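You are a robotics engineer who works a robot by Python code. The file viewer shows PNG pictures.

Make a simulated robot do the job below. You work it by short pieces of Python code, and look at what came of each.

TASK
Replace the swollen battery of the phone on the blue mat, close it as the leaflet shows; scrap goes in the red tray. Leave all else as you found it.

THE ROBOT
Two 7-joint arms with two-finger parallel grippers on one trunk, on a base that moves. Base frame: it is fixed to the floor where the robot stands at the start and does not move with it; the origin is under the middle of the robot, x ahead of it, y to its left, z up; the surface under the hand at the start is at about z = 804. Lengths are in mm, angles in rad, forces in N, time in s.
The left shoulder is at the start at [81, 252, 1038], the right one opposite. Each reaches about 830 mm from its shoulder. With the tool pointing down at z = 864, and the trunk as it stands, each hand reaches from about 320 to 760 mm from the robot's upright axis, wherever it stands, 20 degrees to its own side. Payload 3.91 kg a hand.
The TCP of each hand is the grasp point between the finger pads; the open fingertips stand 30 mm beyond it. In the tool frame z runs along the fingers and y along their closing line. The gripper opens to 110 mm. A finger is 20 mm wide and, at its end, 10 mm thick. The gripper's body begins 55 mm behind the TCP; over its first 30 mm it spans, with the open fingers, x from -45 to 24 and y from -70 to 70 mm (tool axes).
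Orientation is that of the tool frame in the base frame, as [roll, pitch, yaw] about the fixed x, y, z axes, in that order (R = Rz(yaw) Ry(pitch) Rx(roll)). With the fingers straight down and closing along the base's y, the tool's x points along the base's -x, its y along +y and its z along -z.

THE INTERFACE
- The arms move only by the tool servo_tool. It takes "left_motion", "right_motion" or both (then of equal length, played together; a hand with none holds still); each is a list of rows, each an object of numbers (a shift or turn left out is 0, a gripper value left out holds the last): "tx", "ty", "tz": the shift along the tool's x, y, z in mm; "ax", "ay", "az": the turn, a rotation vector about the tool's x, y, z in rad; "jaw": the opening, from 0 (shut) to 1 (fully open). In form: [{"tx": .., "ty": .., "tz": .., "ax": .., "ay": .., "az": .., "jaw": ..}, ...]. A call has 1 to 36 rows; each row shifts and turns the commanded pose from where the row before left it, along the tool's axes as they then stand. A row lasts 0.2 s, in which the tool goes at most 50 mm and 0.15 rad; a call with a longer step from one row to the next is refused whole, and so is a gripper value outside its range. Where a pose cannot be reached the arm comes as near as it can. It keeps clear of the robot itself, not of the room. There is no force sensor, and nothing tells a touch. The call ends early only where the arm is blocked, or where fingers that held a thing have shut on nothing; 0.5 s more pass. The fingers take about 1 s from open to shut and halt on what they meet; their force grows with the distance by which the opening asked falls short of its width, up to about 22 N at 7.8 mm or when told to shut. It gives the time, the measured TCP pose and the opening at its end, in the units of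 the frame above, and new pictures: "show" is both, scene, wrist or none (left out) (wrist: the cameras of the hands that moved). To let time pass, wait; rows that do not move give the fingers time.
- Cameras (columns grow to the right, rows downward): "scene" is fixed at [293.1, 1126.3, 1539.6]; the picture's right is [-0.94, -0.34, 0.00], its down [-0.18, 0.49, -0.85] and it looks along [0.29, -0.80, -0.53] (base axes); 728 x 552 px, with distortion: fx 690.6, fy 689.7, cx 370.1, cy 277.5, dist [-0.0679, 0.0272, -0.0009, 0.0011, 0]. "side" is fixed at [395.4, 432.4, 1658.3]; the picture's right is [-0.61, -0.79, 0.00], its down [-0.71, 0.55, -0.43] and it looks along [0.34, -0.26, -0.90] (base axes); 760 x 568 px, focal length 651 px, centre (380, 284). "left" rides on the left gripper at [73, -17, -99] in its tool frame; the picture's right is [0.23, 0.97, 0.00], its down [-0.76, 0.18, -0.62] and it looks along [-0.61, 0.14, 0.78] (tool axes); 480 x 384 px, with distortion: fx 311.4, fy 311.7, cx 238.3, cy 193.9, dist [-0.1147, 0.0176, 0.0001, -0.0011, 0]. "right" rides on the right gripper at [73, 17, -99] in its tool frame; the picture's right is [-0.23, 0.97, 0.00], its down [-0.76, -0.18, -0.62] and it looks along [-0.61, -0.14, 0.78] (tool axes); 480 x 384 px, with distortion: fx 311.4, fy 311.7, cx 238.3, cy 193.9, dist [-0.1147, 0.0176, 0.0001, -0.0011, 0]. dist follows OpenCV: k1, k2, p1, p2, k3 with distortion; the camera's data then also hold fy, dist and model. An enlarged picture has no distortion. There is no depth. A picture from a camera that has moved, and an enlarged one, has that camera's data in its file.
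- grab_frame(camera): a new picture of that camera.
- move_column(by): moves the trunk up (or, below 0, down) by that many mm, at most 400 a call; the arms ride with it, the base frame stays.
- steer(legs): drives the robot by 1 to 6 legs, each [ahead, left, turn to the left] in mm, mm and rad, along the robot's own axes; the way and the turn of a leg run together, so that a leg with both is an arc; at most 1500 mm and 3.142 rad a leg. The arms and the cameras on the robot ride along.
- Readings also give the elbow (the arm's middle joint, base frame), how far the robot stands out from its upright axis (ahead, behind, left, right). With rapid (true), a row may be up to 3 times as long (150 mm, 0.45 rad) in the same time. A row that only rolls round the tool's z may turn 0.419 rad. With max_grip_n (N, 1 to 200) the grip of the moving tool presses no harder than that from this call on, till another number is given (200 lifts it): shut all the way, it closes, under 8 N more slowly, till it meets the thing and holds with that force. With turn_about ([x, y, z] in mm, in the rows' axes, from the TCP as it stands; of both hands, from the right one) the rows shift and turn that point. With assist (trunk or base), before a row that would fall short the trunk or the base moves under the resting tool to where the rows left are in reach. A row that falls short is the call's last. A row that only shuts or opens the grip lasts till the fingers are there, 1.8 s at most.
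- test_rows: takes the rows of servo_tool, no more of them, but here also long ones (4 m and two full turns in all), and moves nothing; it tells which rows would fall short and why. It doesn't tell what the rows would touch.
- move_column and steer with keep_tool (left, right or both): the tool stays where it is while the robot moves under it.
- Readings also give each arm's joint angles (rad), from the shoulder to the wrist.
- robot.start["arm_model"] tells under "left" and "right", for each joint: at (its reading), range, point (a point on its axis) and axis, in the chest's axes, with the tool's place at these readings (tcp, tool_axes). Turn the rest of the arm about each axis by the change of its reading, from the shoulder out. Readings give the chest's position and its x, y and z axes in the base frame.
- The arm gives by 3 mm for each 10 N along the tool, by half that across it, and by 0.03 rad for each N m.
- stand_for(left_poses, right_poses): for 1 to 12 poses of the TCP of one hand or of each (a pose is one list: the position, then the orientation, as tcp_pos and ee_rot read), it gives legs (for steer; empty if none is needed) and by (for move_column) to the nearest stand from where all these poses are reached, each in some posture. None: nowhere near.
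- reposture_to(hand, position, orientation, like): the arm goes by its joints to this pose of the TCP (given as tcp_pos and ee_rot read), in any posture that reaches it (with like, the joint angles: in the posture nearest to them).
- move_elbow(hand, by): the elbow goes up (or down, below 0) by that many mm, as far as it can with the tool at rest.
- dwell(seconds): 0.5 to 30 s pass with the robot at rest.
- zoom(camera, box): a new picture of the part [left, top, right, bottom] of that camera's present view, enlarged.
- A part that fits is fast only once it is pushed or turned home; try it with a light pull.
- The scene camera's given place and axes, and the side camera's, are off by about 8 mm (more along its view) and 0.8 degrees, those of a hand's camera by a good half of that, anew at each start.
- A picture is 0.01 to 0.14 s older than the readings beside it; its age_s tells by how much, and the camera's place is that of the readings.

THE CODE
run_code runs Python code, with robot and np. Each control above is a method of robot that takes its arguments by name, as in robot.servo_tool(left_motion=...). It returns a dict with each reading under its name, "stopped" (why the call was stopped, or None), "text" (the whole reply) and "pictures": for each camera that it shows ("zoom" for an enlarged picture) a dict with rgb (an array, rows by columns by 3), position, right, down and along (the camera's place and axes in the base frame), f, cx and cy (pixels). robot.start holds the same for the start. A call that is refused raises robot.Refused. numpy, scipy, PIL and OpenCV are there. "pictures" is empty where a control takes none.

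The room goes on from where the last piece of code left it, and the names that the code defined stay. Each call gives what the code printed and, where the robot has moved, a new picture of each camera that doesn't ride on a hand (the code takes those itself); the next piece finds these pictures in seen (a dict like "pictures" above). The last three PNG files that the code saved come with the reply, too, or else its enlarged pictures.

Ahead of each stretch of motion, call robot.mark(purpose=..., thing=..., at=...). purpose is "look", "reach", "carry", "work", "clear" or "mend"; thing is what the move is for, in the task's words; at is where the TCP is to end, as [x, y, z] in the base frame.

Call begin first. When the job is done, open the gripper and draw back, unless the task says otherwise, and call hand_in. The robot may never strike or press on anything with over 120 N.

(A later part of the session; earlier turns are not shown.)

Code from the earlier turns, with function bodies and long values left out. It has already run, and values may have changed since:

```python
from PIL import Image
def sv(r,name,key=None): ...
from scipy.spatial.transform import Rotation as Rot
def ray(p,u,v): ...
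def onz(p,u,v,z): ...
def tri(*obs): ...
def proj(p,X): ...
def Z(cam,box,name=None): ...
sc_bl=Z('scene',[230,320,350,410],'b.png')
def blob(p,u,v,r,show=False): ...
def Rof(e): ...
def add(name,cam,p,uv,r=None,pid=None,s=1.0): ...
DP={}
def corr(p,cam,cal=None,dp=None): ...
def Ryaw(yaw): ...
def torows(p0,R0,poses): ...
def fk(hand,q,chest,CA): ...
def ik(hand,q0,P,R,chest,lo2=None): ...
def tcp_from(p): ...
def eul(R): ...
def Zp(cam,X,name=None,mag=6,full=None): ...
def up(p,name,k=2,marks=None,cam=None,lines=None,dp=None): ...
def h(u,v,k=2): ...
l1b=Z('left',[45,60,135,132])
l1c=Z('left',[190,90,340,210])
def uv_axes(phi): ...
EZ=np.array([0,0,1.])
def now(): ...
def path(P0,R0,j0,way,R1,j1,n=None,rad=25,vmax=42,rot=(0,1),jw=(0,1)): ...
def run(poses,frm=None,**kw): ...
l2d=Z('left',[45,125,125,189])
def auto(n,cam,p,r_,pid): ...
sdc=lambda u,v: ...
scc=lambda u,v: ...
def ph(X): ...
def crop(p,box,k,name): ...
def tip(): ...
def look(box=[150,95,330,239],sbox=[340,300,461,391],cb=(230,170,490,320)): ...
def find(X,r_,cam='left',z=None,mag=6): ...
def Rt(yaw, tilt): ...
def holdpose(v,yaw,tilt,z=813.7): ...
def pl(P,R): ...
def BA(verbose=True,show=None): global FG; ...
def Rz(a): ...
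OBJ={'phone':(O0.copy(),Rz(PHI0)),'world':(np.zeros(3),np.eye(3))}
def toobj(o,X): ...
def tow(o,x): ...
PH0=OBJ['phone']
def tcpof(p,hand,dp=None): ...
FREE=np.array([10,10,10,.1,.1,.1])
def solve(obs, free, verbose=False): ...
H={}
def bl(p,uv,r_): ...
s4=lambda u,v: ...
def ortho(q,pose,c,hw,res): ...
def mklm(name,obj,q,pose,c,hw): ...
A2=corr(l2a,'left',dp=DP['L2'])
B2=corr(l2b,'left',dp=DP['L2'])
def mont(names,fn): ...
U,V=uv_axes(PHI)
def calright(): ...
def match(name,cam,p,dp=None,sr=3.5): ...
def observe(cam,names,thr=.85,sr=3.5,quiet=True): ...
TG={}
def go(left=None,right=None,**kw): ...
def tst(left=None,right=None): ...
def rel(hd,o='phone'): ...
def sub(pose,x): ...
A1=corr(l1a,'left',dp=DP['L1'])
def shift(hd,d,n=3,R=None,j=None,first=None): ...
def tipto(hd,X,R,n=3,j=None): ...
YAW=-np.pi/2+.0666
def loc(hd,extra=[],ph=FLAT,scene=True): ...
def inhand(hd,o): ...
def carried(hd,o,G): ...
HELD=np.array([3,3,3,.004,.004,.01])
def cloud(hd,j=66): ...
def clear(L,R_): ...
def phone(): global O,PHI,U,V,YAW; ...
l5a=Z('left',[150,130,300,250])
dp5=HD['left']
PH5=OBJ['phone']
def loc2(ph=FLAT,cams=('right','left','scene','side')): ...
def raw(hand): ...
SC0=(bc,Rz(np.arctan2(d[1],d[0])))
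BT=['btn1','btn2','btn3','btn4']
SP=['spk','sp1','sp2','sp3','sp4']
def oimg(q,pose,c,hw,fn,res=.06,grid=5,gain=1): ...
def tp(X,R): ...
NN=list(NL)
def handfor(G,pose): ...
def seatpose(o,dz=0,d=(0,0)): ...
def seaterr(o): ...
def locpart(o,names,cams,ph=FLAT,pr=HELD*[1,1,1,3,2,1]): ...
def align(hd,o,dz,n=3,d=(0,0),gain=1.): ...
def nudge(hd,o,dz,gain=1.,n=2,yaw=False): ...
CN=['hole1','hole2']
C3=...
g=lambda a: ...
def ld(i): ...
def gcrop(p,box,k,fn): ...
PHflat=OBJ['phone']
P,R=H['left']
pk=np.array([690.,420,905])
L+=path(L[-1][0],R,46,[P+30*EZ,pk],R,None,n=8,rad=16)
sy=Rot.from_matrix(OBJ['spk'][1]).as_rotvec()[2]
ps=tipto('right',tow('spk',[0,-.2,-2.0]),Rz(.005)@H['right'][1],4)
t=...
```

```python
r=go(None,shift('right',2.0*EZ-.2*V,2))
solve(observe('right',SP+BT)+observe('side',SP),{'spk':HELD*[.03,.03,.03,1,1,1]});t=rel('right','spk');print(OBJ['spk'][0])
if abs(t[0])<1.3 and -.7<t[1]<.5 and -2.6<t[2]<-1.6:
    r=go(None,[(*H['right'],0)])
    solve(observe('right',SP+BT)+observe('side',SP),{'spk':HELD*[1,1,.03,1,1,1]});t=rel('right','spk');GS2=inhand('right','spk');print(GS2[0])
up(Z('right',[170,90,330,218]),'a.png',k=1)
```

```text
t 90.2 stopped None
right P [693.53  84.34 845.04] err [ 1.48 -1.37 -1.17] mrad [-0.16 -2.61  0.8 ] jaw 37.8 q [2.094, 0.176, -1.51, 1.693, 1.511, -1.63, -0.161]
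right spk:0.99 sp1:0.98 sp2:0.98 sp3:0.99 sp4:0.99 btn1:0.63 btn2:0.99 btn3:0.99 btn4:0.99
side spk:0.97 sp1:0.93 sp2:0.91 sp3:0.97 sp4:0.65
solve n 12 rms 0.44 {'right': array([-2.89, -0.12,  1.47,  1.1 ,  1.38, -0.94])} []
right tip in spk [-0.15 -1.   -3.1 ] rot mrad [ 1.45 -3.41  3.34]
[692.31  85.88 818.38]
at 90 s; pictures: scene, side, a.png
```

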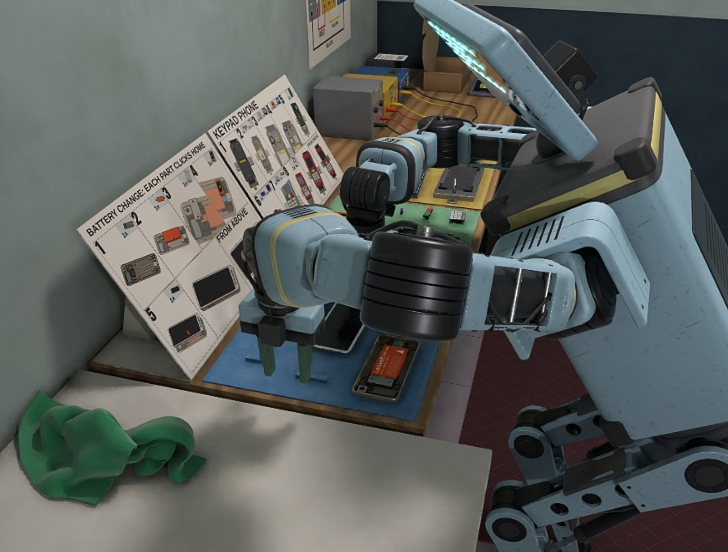

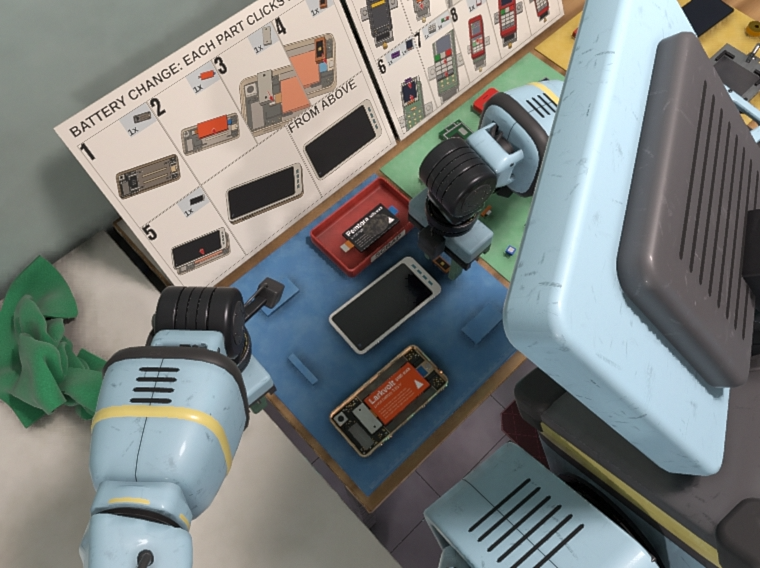

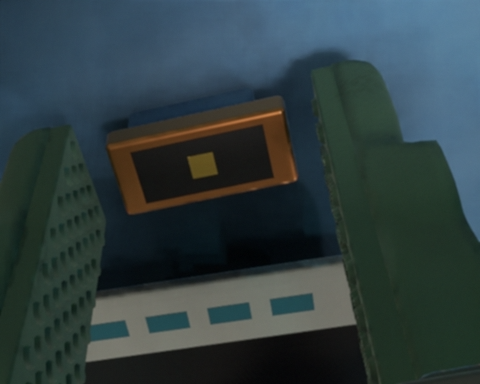

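```python
r=go(None,shift('right',.9*EZ+.6*V,2))
solve(observe('right',SP+BT)+observe('side',SP),{'spk':HELD*[.03,.03,.03,1,1,1]});t=rel('right','spk');print(OBJ['spk'][0])
if abs(t[0])<1.3 and -.7<t[1]<.6 and -2.6<t[2]<-1.6:
    r=go(None,[(*H['right'],0)])
    solve(observe('right',SP+BT)+observe('side',SP),{'spk':HELD*[1,1,.03,1,1,1]});t=rel('right','spk');GS2=inhand('right','spk');print(GS2[0])
up(Z('right',[170,90,330,218]),'a.png',k=1)
```

```text
t 91.2 stopped None
right P [693.22  84.58 847.4 ] err [ 1.08 -0.93  1.22] mrad [-1.64 -0.89  0.32] jaw 37.8 q [2.11, 0.176, -1.52, 1.691, 1.527, -1.62, -0.161]
right spk:0.99 sp1:0.98 sp2:0.99 sp3:0.99 sp4:0.98 btn1:0.67 btn2:0.99 btn3:0.99 btn4:0.99
side spk:0.97 sp1:0.95 sp2:0.92 sp3:0.97
solve n 12 rms 0.41 {'right': array([-2.11, -0.03,  1.11,  1.13,  1.25,  0.09])} []
right tip in spk [ 0.26 -0.7  -1.1 ] rot mrad [ 1.49 -2.96  3.57]
[692.32  85.88 818.37]
at 91 s; pictures: scene, side, a.png
```

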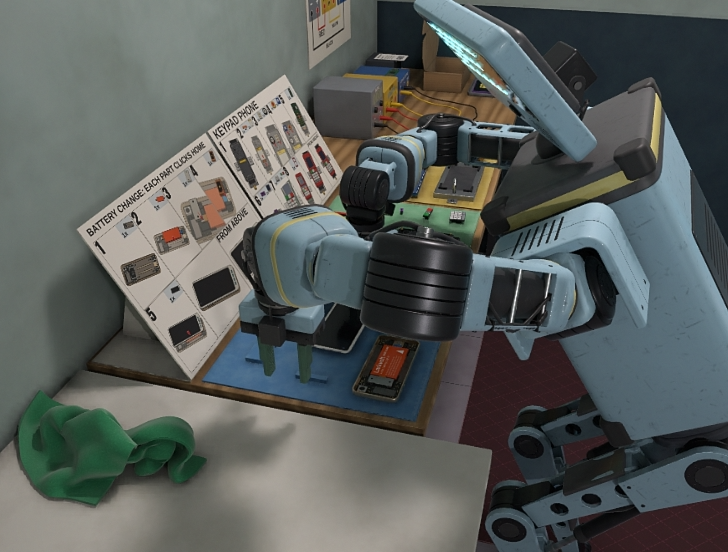

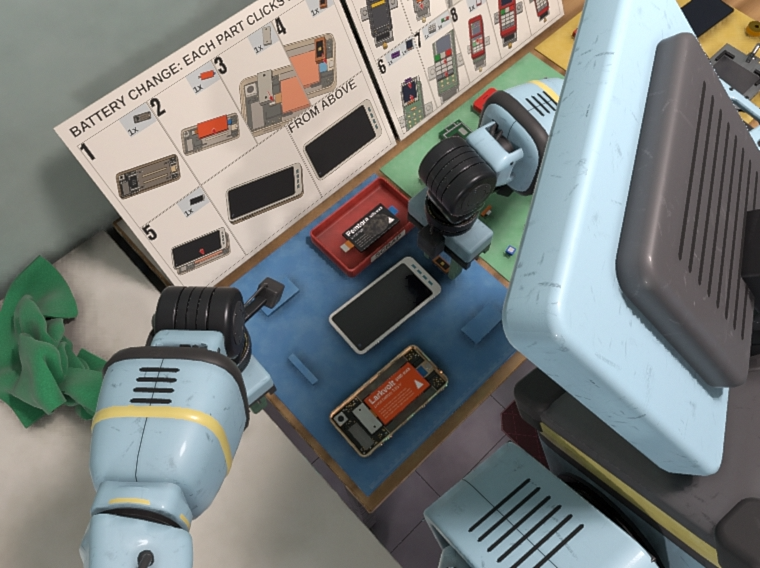

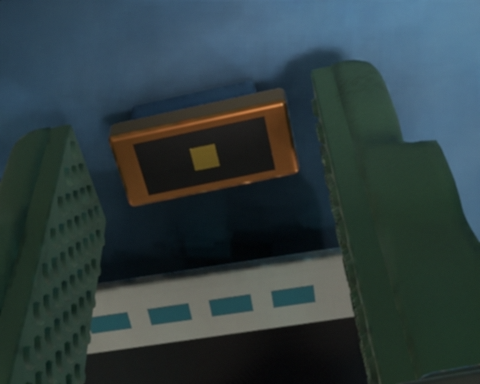

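```python
r=go(None,shift('right',-1.3*EZ+.3*V,2))
solve(observe('right',SP+BT)+observe('side',SP),{'spk':HELD*[.03,.03,.03,1,1,1]});t=rel('right','spk');print(OBJ['spk'][0])
if abs(t[0])<1.3 and -.8<t[1]<.7 and -3.0<t[2]<-1.55:
    r=go(None,[(*H['right'],0)])
    solve(observe('right',SP+BT)+observe('side',SP),{'spk':HELD*[1,1,.03,1,1,1]});t=rel('right','spk');GS2=inhand('right','spk');print(GS2[0])
up(Z('right',[170,90,330,218]),'a.png',k=1)
```

```text
t 91.9 stopped None
right P [692.46  86.33 846.34] err [-0.11  0.77  0.36] mrad [-1.84 -0.37  2.36] jaw 37.8 q [2.108, 0.175, -1.522, 1.689, 1.525, -1.62, -0.159]
right spk:0.99 sp1:0.99 sp2:0.98 sp3:0.99 sp4:0.98 btn1:0.58 btn2:0.99 btn3:0.99 btn4:0.99
side spk:0.97 sp1:0.94 sp2:0.93 sp3:0.97
solve n 12 rms 0.46 {'right': array([-1.9 , -0.83,  1.18,  0.86,  1.11, -1.45])} []
right tip in spk [-0.12  0.22 -2.11] rot mrad [ 1.15 -2.09  4.  ]
[692.33  85.88 818.38]
t 92.5 stopped None
right P [692.57  86.32 846.23] err [ 0.42  0.15 -0.04] mrad [-0.96 -1.09  1.19] jaw 29.1 q [2.108, 0.173, -1.522, 1.689, 1.525, -1.62, -0.159]
right spk:0.99 sp1:0.97 sp2:0.95 sp3:0.99 sp4:0.94 btn1:0.31 btn2:0.99 btn3:0.99 btn4:0.69
side spk:0.97 sp1:0.95 sp2:0.89 sp3:0.82
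solve n 10 rms 0.66 {'right': array([-1.83, -0.95,  1.18,  1.36,  1.04, -0.52])} []
right tip in spk [ 0.03  0.15 -2.21] rot mrad [ 2.36 -2.96  5.5 ]
[ 0.15  0.02 27.79]
at 93 s; pictures: scene, side, a.png
```

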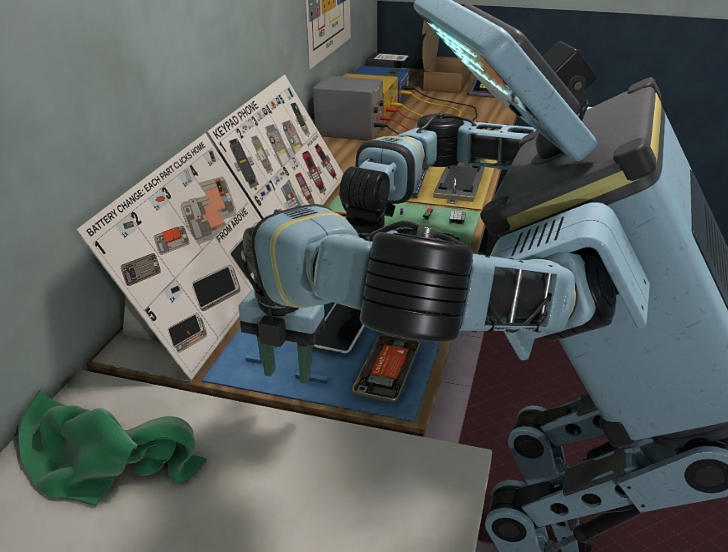

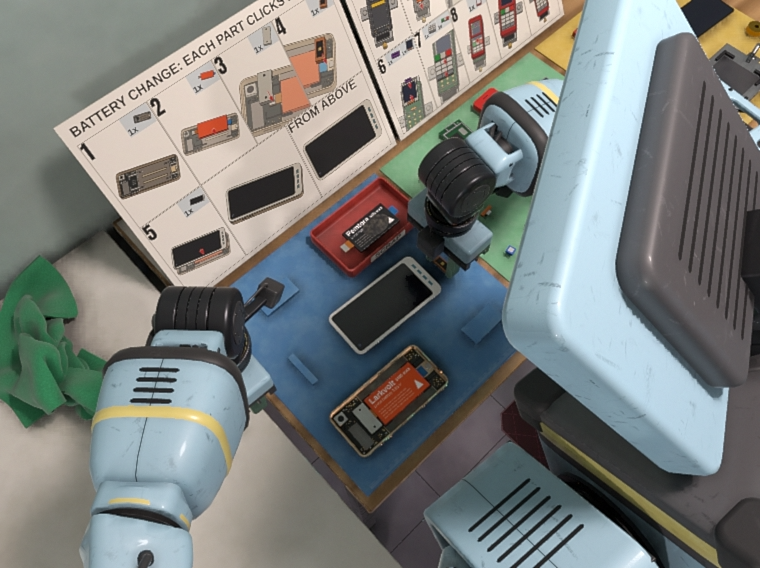

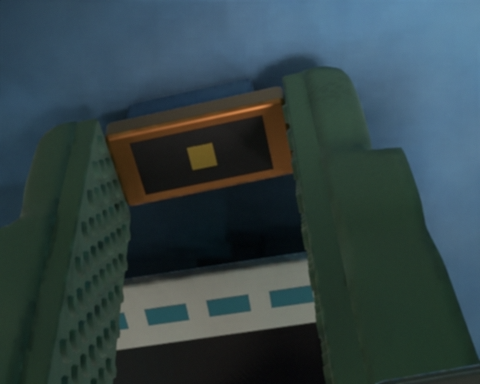

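```python
P0,R0=H['right'];rt,RR=handfor(GS2,seatpose('spk',7));rt=rt+[-.3,0,0]
ps=path(P0,R0,0,[P0+18*EZ,rt+16*EZ,rt],RR,None,n=10,rad=15)
if tst(None,ps+[(rt-12*EZ,RR,None)]):
    robot.mark(purpose='carry',thing='orange part',at=[float(x) for x in rt-7*EZ])
    r=go(None,ps);carried('right','spk',GS2)
    CR=('right','scene','side');locpart('spk',SP,CR,pr=HELD);print(inhand('right','spk')[0])
    up(Z('right',[170,90,330,218]),'a.png');gcrop(Z('scene',[340,300,461,391]),(230,170,490,320),4,'b.png')
```

```text
11 every row is in reach
t 94.8 stopped None
right P [586.77 208.14 847.59] err [ 0.49 -0.21 -0.6 ] mrad [-0.07  1.91  4.27] jaw 29.1 q [2.105, -0.188, -1.532, 1.637, 1.522, -1.62, 0.176]
right pB:0.18 pA2:0.22 pA3:0.31 sB:0.19 sA:0.66 sA2:0.30 lens:0.25 pM:0.18 n1p:0.73 n2p:0.95 n4p:0.17 n5p:0.97 hole1p:0.34 hole2p:0.45 spk:0.99 sp1:0.97 sp2:0.98 sp3:0.99 sp4:0.96
scene pA:0.90 pB:0.93 pA2:0.88 pB2:0.95 pA3:0.65 sB:0.39 sB2:0.78 sA:0.82 sA2:0.90 lens:1.00 pM:0.94 n1p:0.98 n2p:0.94 n3p:0.98 n4p:0.93 n5p:0.98 hole1p:0.99 hole2p:0.99 spk:0.96 sp1:0.82 sp2:0.93 sp3:0.96 sp4:0.69
side pA:0.93 pB:0.97 pA2:0.93 pB2:0.97 pA3:0.83 sB:0.12 sA:0.31 sA2:0.20 lens:1.00 pM:0.96 n1p:0.98 n2p:0.61 n3p:0.99 n4p:0.94 n5p:0.99 hole1p:0.99 hole2p:0.99 spk:0.69 sp1:0.44 sp2:0.55 sp3:0.77 sp4:0.52
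solve n 36 rms 0.47 {'right': array([-1.18, -1.2 ,  1.93,  0.83,  0.51, -1.05])} []
phone [586.67 208.2   -0.  ] 0.0567468148748148
>> spk off seat [ 0.53 -0.88  7.32] mrad [-1.11  1.14  5.34]
[ 0.29  0.03 27.56]
at 95 s; pictures: scene, side, a.png, b.png
```

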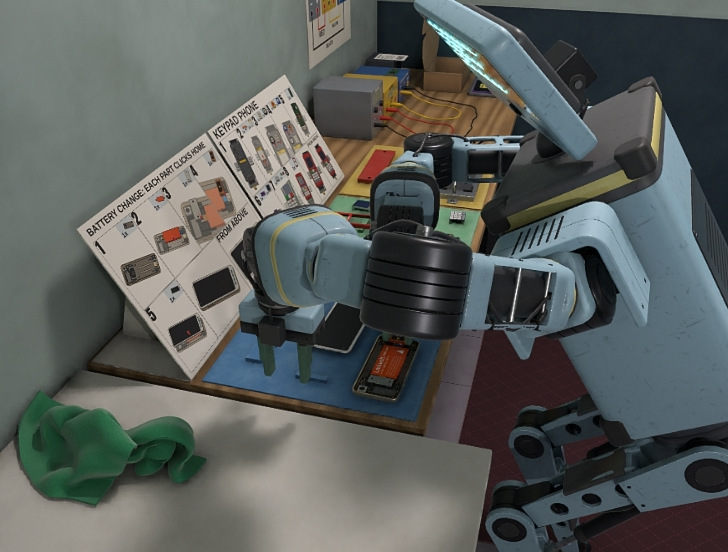

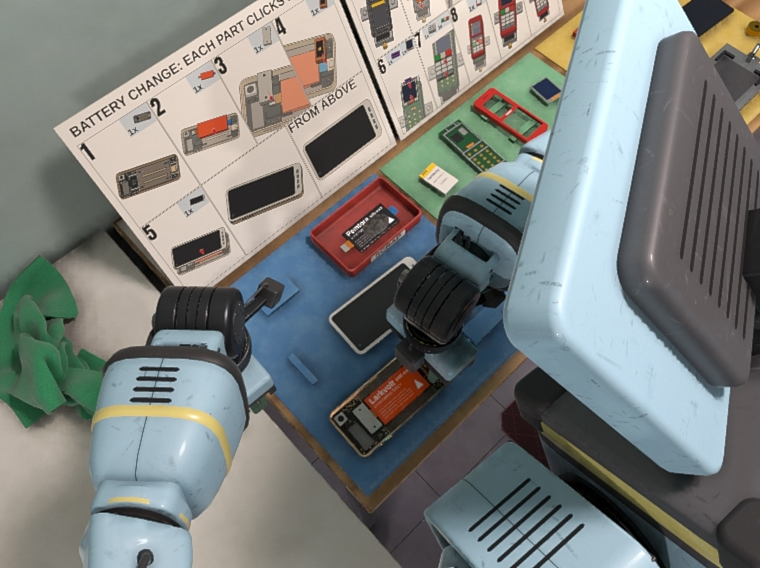

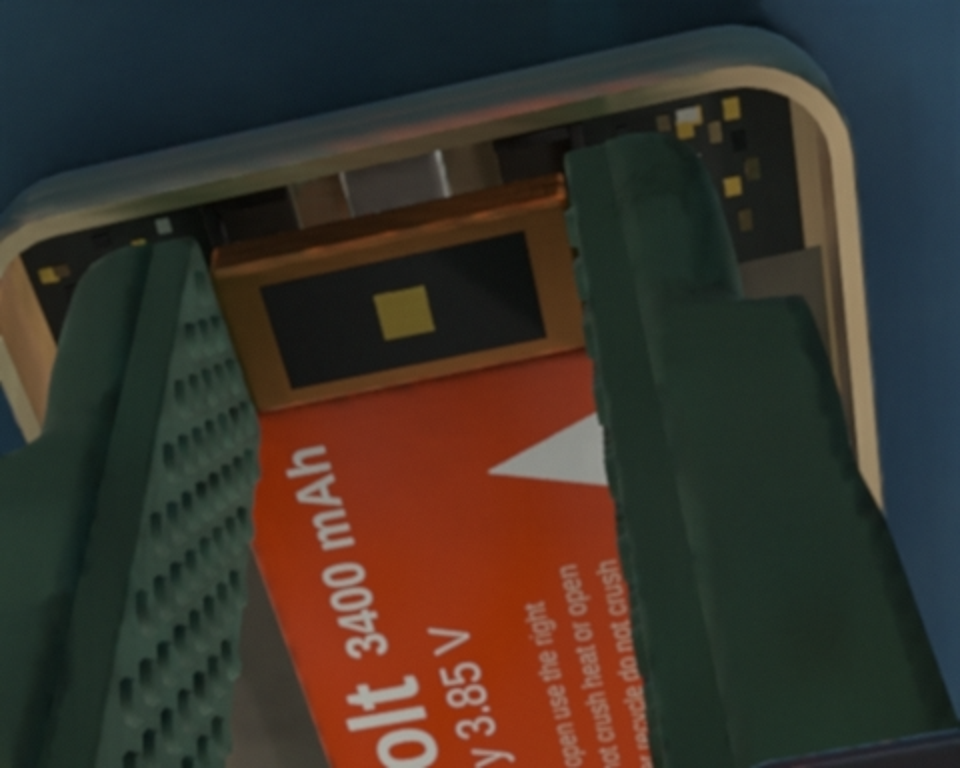

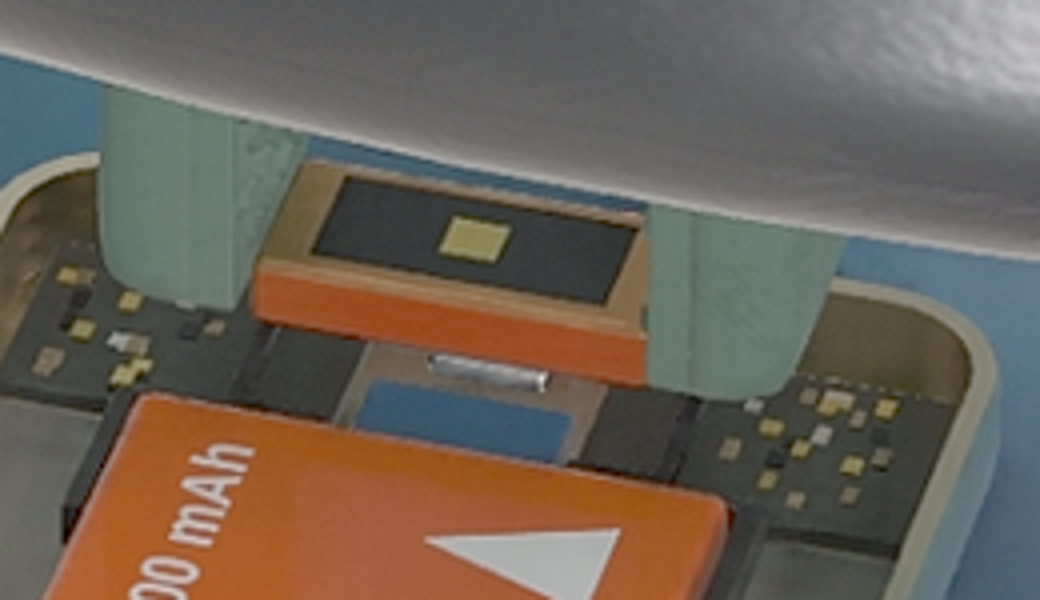

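```python
nudge('right','spk',3.0,gain=.85,n=3);locpart('spk',SP,CR,pr=HELD);gcrop(Z('scene',[340,300,461,391]),(230,170,490,320),3,'b.png')
```

```text
>> spk off seat [ 0.53 -0.88  7.32] mrad [-1.11  1.14  5.34]
t 95.6 stopped None
right P [587.62 207.57 844.99] err [ 0.89 -0.76  1.04] mrad [-2.23 -1.05 -1.57] jaw 29.1 q [2.1, -0.187, -1.538, 1.637, 1.515, -1.616, 0.178]
right pB:0.11 pA2:0.26 pB2:0.13 pA3:0.26 sB2:0.32 sA:0.52 sA2:0.29 lens:0.17 n2p:0.95 n4p:0.19 n5p:0.98 hole2p:0.53 spk:0.99 sp1:0.97 sp2:0.97 sp3:0.99 sp4:0.96
scene pA:0.88 pB:0.93 pA2:0.86 pB2:0.95 pA3:0.66 sB:0.22 sB2:0.75 sA:0.49 sA2:0.73 lens:1.00 pM:0.94 n1p:0.98 n2p:0.93 n3p:0.98 n4p:0.93 n5p:0.98 hole1p:0.99 hole2p:0.99 spk:0.96 sp1:0.86 sp2:0.93 sp3:0.96 sp4:0.69
side pA:0.93 pB:0.97 pA2:0.93 pB2:0.97 pA3:0.83 sB:0.11 sA:0.25 lens:1.00 pM:0.95 n1p:0.99 n2p:0.55 n3p:0.99 n4p:0.94 n5p:0.99 hole1p:0.99 hole2p:0.99 spk:0.67 sp3:0.78 sp4:0.44
solve n 36 rms 0.48 {'right': array([-2.34, -0.7 ,  1.04,  0.83,  1.02,  0.39])} []
phone [586.68 208.2   -0.  ] 0.056882400703065966
>> spk off seat [ 0.04 -0.93  3.82] mrad [-1.66  1.93  5.89]
at 96 s; pictures: scene, side, b.png
```

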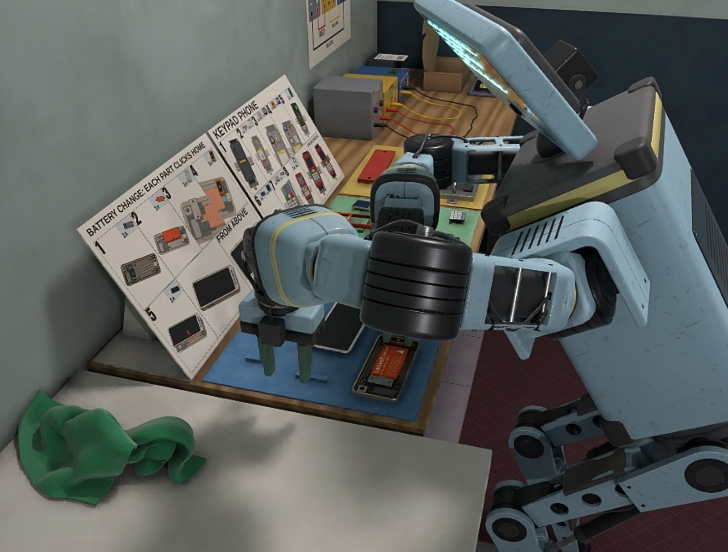

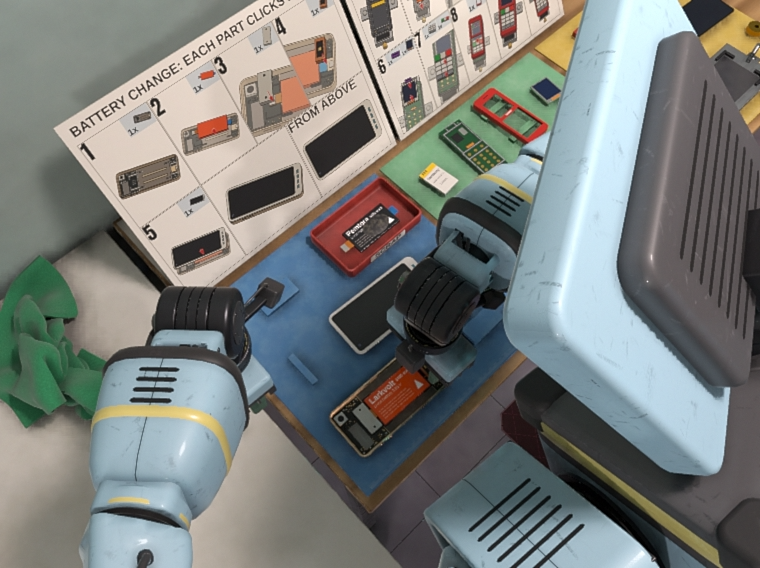

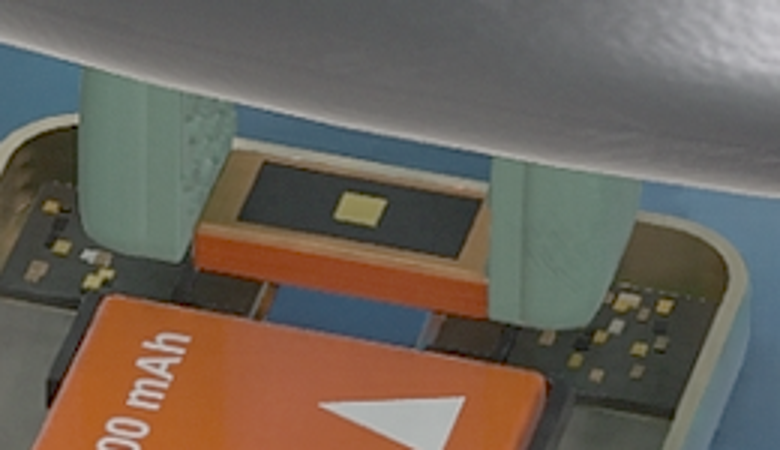

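```python
nudge('right','spk',1.3,gain=.95,n=4);e,a=locpart('spk',SP,CR,pr=HELD);gcrop(Z('scene',[340,300,461,391]),(230,170,490,320),3,'b.png')
```

```text
>> spk off seat [ 0.04 -0.93  3.82] mrad [-1.66  1.93  5.89]
t 96.6 stopped None
right P [587.18 208.16 842.6 ] err [ 0.52 -0.27  0.34] mrad [-1.91 -0.14 -1.  ] jaw 29.1 q [2.094, -0.192, -1.543, 1.632, 1.51, -1.613, 0.178]
right pA:0.31 pB:0.13 pA2:0.14 pA3:0.22 sA:0.51 sA2:0.23 n2p:0.93 n5p:0.99 hole2p:0.43 spk:0.99 sp1:0.96 sp2:0.98 sp3:0.99 sp4:0.96
scene pA:0.88 pB:0.93 pA2:0.86 pB2:0.95 pA3:0.67 sB2:0.58 sA:0.39 sA2:0.26 lens:1.00 pM:0.94 n1p:0.98 n2p:0.94 n3p:0.98 n4p:0.93 n5p:0.98 hole1p:0.99 hole2p:0.99 spk:0.96 sp1:0.85 sp2:0.92 sp3:0.96 sp4:0.69
side pA:0.93 pB:0.97 pA2:0.93 pB2:0.97 pA3:0.84 sA:0.21 lens:1.00 pM:0.95 n1p:0.99 n2p:0.39 n3p:0.99 n4p:0.94 n5p:0.99 hole1p:0.99 hole2p:0.99 spk:0.65 sp2:0.56 sp3:0.78 sp4:0.47
solve n 35 rms 0.46 {'right': array([-2.22, -0.07,  0.98,  1.18,  1.31,  0.96])} []
phone [586.69 208.2   -0.  ] 0.056945489772593005
>> spk off seat [-0.3   0.36  1.35] mrad [-2.71  1.26  4.6 ]
at 97 s; pictures: scene, side, b.png
```

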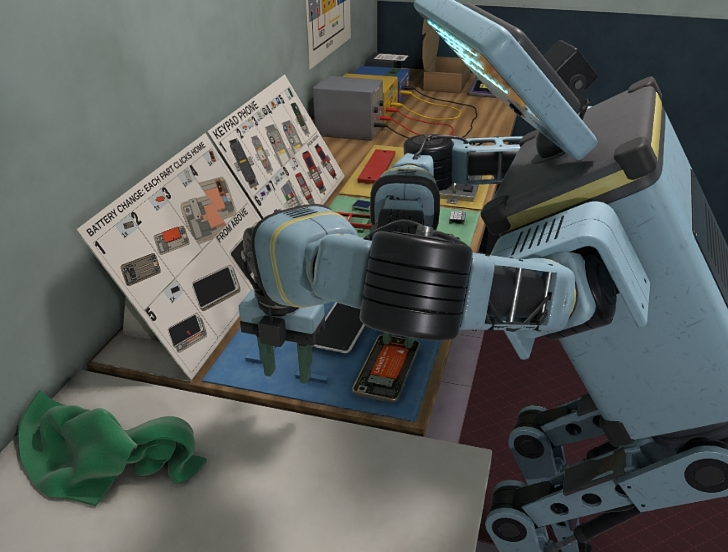

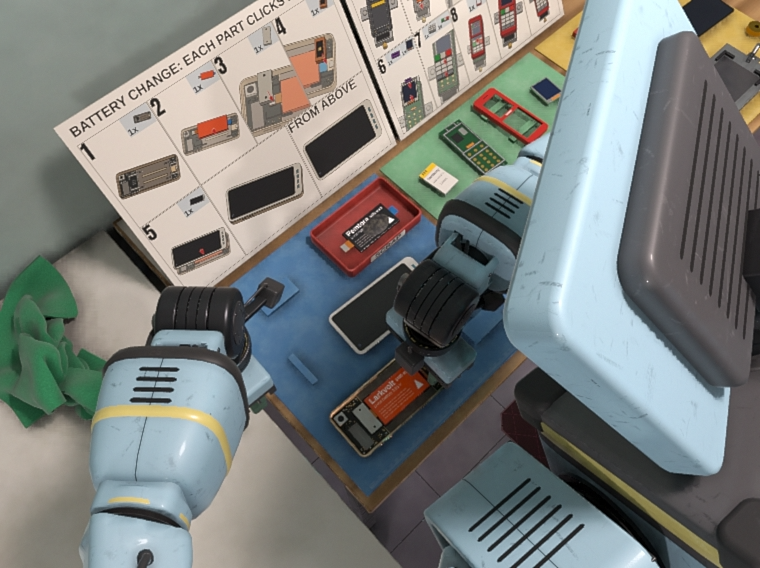

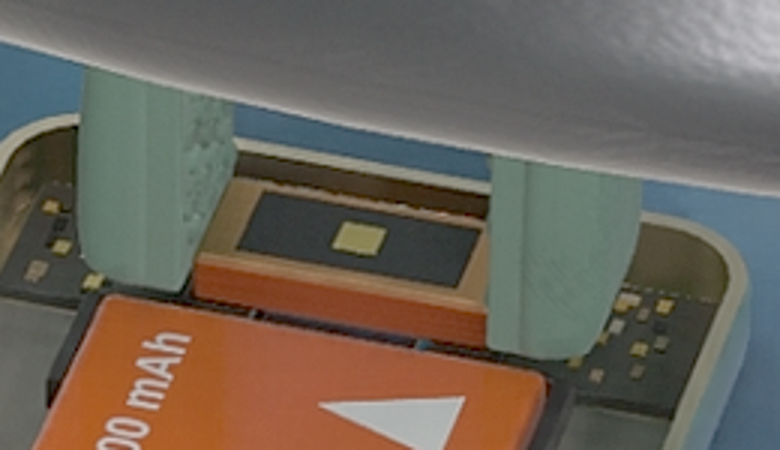

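```python
P,R=H['right'];l=.25*U-.4*V
robot.mark(purpose='work',thing='orange part (press it home)',at=[float(x) for x in P-1.35*EZ])
r=go(None,[(P+l+z*EZ,R,None) for z in(-.3,-1.5,-3,-4.6,-5.6,-5.6)]);OBJ['spk']=seatpose('spk')
e,a=locpart('spk',SP,CR,pr=HELD);print(inhand('right','spk')[0],H['right'][0]-TG['right'][0]);rel('right')
gcrop(Z('scene',[340,300,461,391]),(230,170,490,320),3,'b.png');up(Z('right',[170,90,330,218]),'a.png',k=1)
```

```text
t 97.8 stopped None
right P [586.66 208.   840.59] err [ 0.03 -0.43  3.84] mrad [ 1.08 -3.21  0.53] jaw 29.1 q [2.093, -0.192, -1.546, 1.632, 1.506, -1.611, 0.176]
right pA:0.38 pB:0.18 pB2:0.27 pA3:0.32 sB:0.34 sA:0.46 sA2:0.27 lens:0.35 pM:0.18 n1p:0.78 n2p:0.94 n3p:0.17 n5p:0.98 hole1p:0.45 hole2p:0.42 spk:0.99 sp1:0.97 sp2:0.98 sp3:0.99 sp4:0.96
scene pA:0.88 pB:0.94 pA2:0.84 pB2:0.95 pA3:0.67 sB:0.23 sB2:0.56 sA:0.37 sA2:0.17 lens:0.99 pM:0.92 n1p:0.98 n2p:0.93 n3p:0.98 n4p:0.93 n5p:0.98 hole1p:0.99 hole2p:0.99 spk:0.96 sp1:0.86 sp2:0.93 sp3:0.96 sp4:0.68
side pA:0.92 pB:0.96 pA2:0.94 pB2:0.95 pA3:0.85 sA:0.20 lens:0.99 pM:0.94 n1p:0.99 n2p:0.38 n3p:0.99 n4p:0.95 n5p:0.99 hole1p:0.99 hole2p:0.99 spk:0.63 sp3:0.79 sp4:0.45
solve n 36 rms 0.49 {'right': array([-1.65, -0.24,  1.26,  1.28,  0.94, -0.58])} []
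phone [586.54 208.33  -0.  ] 0.05655322669792131
>> spk off seat [ 0.09 -0.08 -0.02] mrad [-1.07 -0.43  4.5 ]
[ 0.27  0.01 27.3 ] [-0.08  0.05  3.89]
right tip in phone [  0.1    0.2  810.68] rot mrad [ 3.42 -1.74  7.81]
at 98 s; pictures: scene, side, b.png, a.png
```

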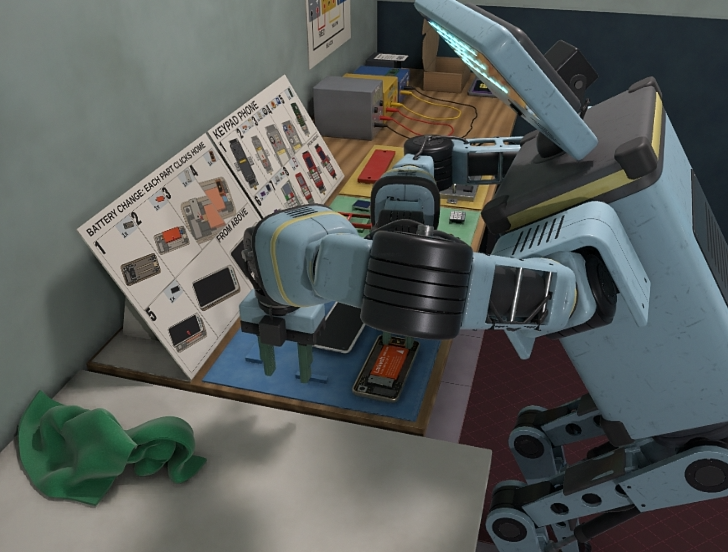

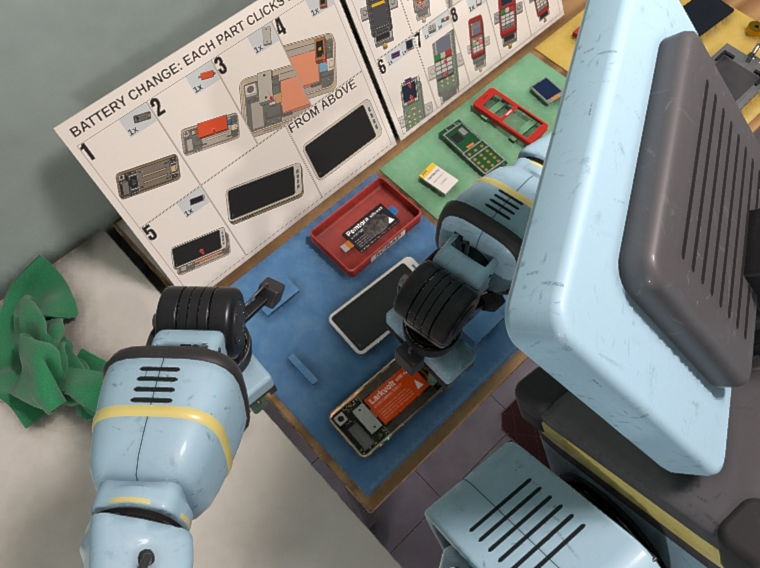

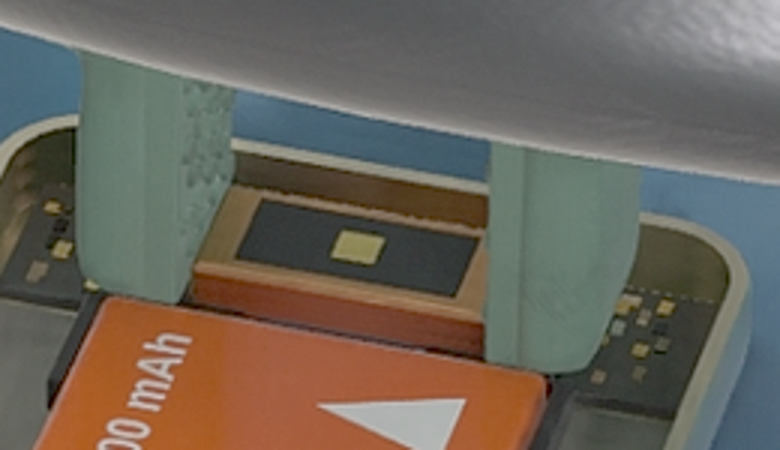

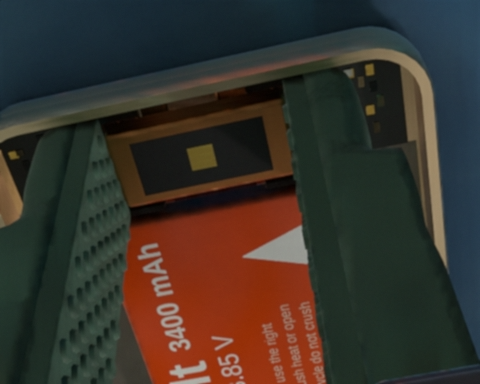

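```python
PHflat=OBJ['phone']
ps=shift('right',6.6*EZ,4)
robot.mark(purpose='work',thing='orange part (light pull)',at=[float(x) for x in H['right'][0]+2.5*EZ])
r=go(None,ps)
for k in('phone','spk'): OBJ[k]=(OBJ[k][0]+1.2*EZ,OBJ[k][1])
e,a=locpart('spk',SP,CR,ph=FREE,pr=HELD);print([tow('phone',[0,v,808])-tow(PHflat,[0,v,808]) for v in(0,105)])
gcrop(Z('scene',[340,300,461,391]),(230,170,490,320),3,'b.png');up(Z('right',[170,90,330,218]),'a.png',k=1)
```

```text
t 98.7 stopped None
right P [586.99 208.55 840.86] err [ 0.44  0.07 -6.38] mrad [-2.83  0.65  0.68] jaw 29.1 q [2.093, -0.19, -1.543, 1.634, 1.508, -1.613, 0.178]
right pA:0.33 pB:0.19 pA2:0.16 pA3:0.24 sB:0.33 sA:0.46 sA2:0.28 lens:0.38 n2p:0.93 n4p:0.21 n5p:0.97 spk:0.99 sp1:0.97 sp2:0.98 sp3:0.99 sp4:0.96
scene pA:0.88 pB:0.93 pA2:0.87 pB2:0.95 pA3:0.68 sB:0.23 sB2:0.54 sA:0.39 sA2:0.18 lens:0.99 pM:0.94 n1p:0.98 n2p:0.93 n3p:0.98 n4p:0.92 n5p:0.98 hole1p:0.99 hole2p:0.99 spk:0.96 sp1:0.87 sp2:0.92 sp3:0.96 sp4:0.68
side pA:0.92 pB:0.96 pA2:0.94 pB2:0.94 pA3:0.84 lens:0.99 pM:0.96 n1p:0.99 n2p:0.38 n3p:0.99 n4p:0.95 n5p:0.99 hole1p:0.99 hole2p:0.99 spk:0.63 sp3:0.78 sp4:0.44
solve n 36 rms 0.47 {'right': array([-1.95, -0.73,  1.44,  1.08,  0.97, -0.53])} []
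phone [585.58 206.23   0.  ] 0.056664649798314655
>> spk off seat [ 0.1  -0.1   0.04] mrad [ 0.68 -1.55  4.52]
[array([-0.03, -0.03,  0.39]), array([-0.04, -0.03,  0.13])]
at 99 s; pictures: scene, side, b.png, a.png
```

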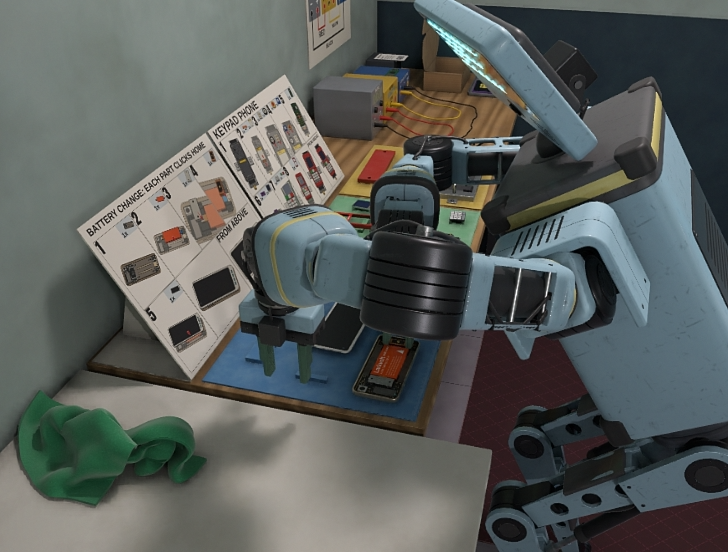

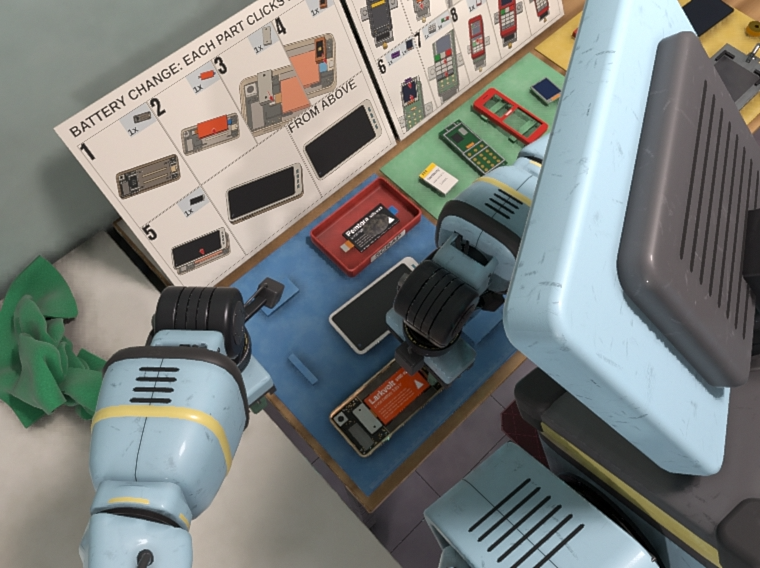

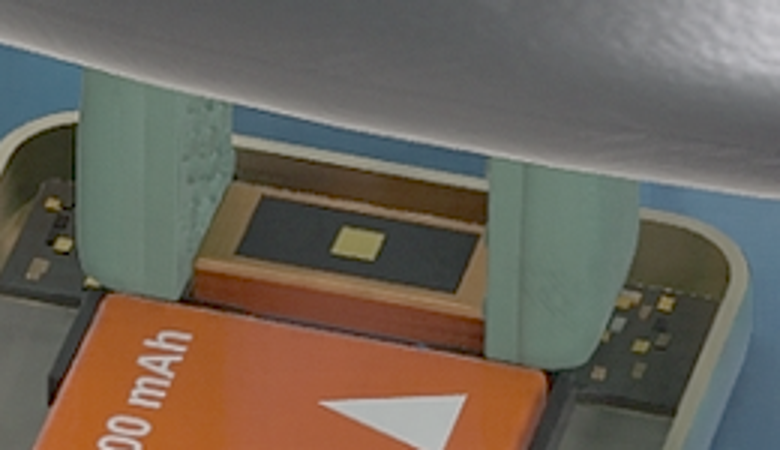

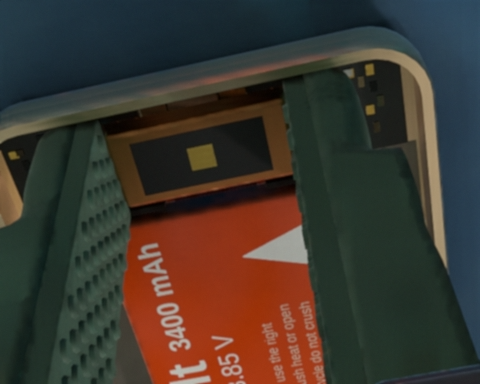

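```python
sd9=Z('side',[322,252,452,358]);q=corr(sd9,'side')
oimg(q,SC0,[0,70,0],[45,88],'a.png',res=.14,grid=10)
q1=corr(l1b,'left',dp=DP['L1']);q2=corr(l2d,'left',dp=DP['L2']);q3=corr(sc_bl,'scene');q4=corr(l1c,'left',dp=DP['L1'])
ims=[]
for q_,c,hw in((q1,[-28,0,0],[15,15]),(q2,[-28,138,0],[15,15]),(q3,[28,142,0],[15,15]),(q4,[28,138,0],[15,15])):
    oimg(q_,SC0,c,hw,'b.png',gain=1.3);ims.append(np.array(Image.open('b.png')))
Image.fromarray(np.vstack([np.hstack(ims[:2]),np.hstack(ims[2:])])).save('b.png')
ims=[]
for q_,ps_,c,hw in((A2,PH0,[28,-3,813.5],[15,15]),(B2,PH0,[-28,-3,813.5],[15,15]),(corr(l5a,'left',dp=dp5),PH5,[28,133,813.5],[15,15]),(A1,PH0,[28,133,813.5],[15,15])):
    oimg(q_,ps_,c,hw,'c.png',gain=1.3);ims.append(np.array(Image.open('c.png')))
Image.fromarray(np.vstack([np.hstack(ims[:2]),np.hstack(ims[2:])])).save('c.png')
print(robot.stand_for(right_poses=[pl(tow(PHflat,[0,64,z]),Ryaw(YAW)) for z in(840,870)]+[pl(tow(SC0,[0,70,28]),Ryaw(YAW))])['text'])
```

```text
legs: [[0.0, 75.0, 0.0]]
by: 0.0
at 99 s; pictures: scene, side, a.png, b.png, c.png
```

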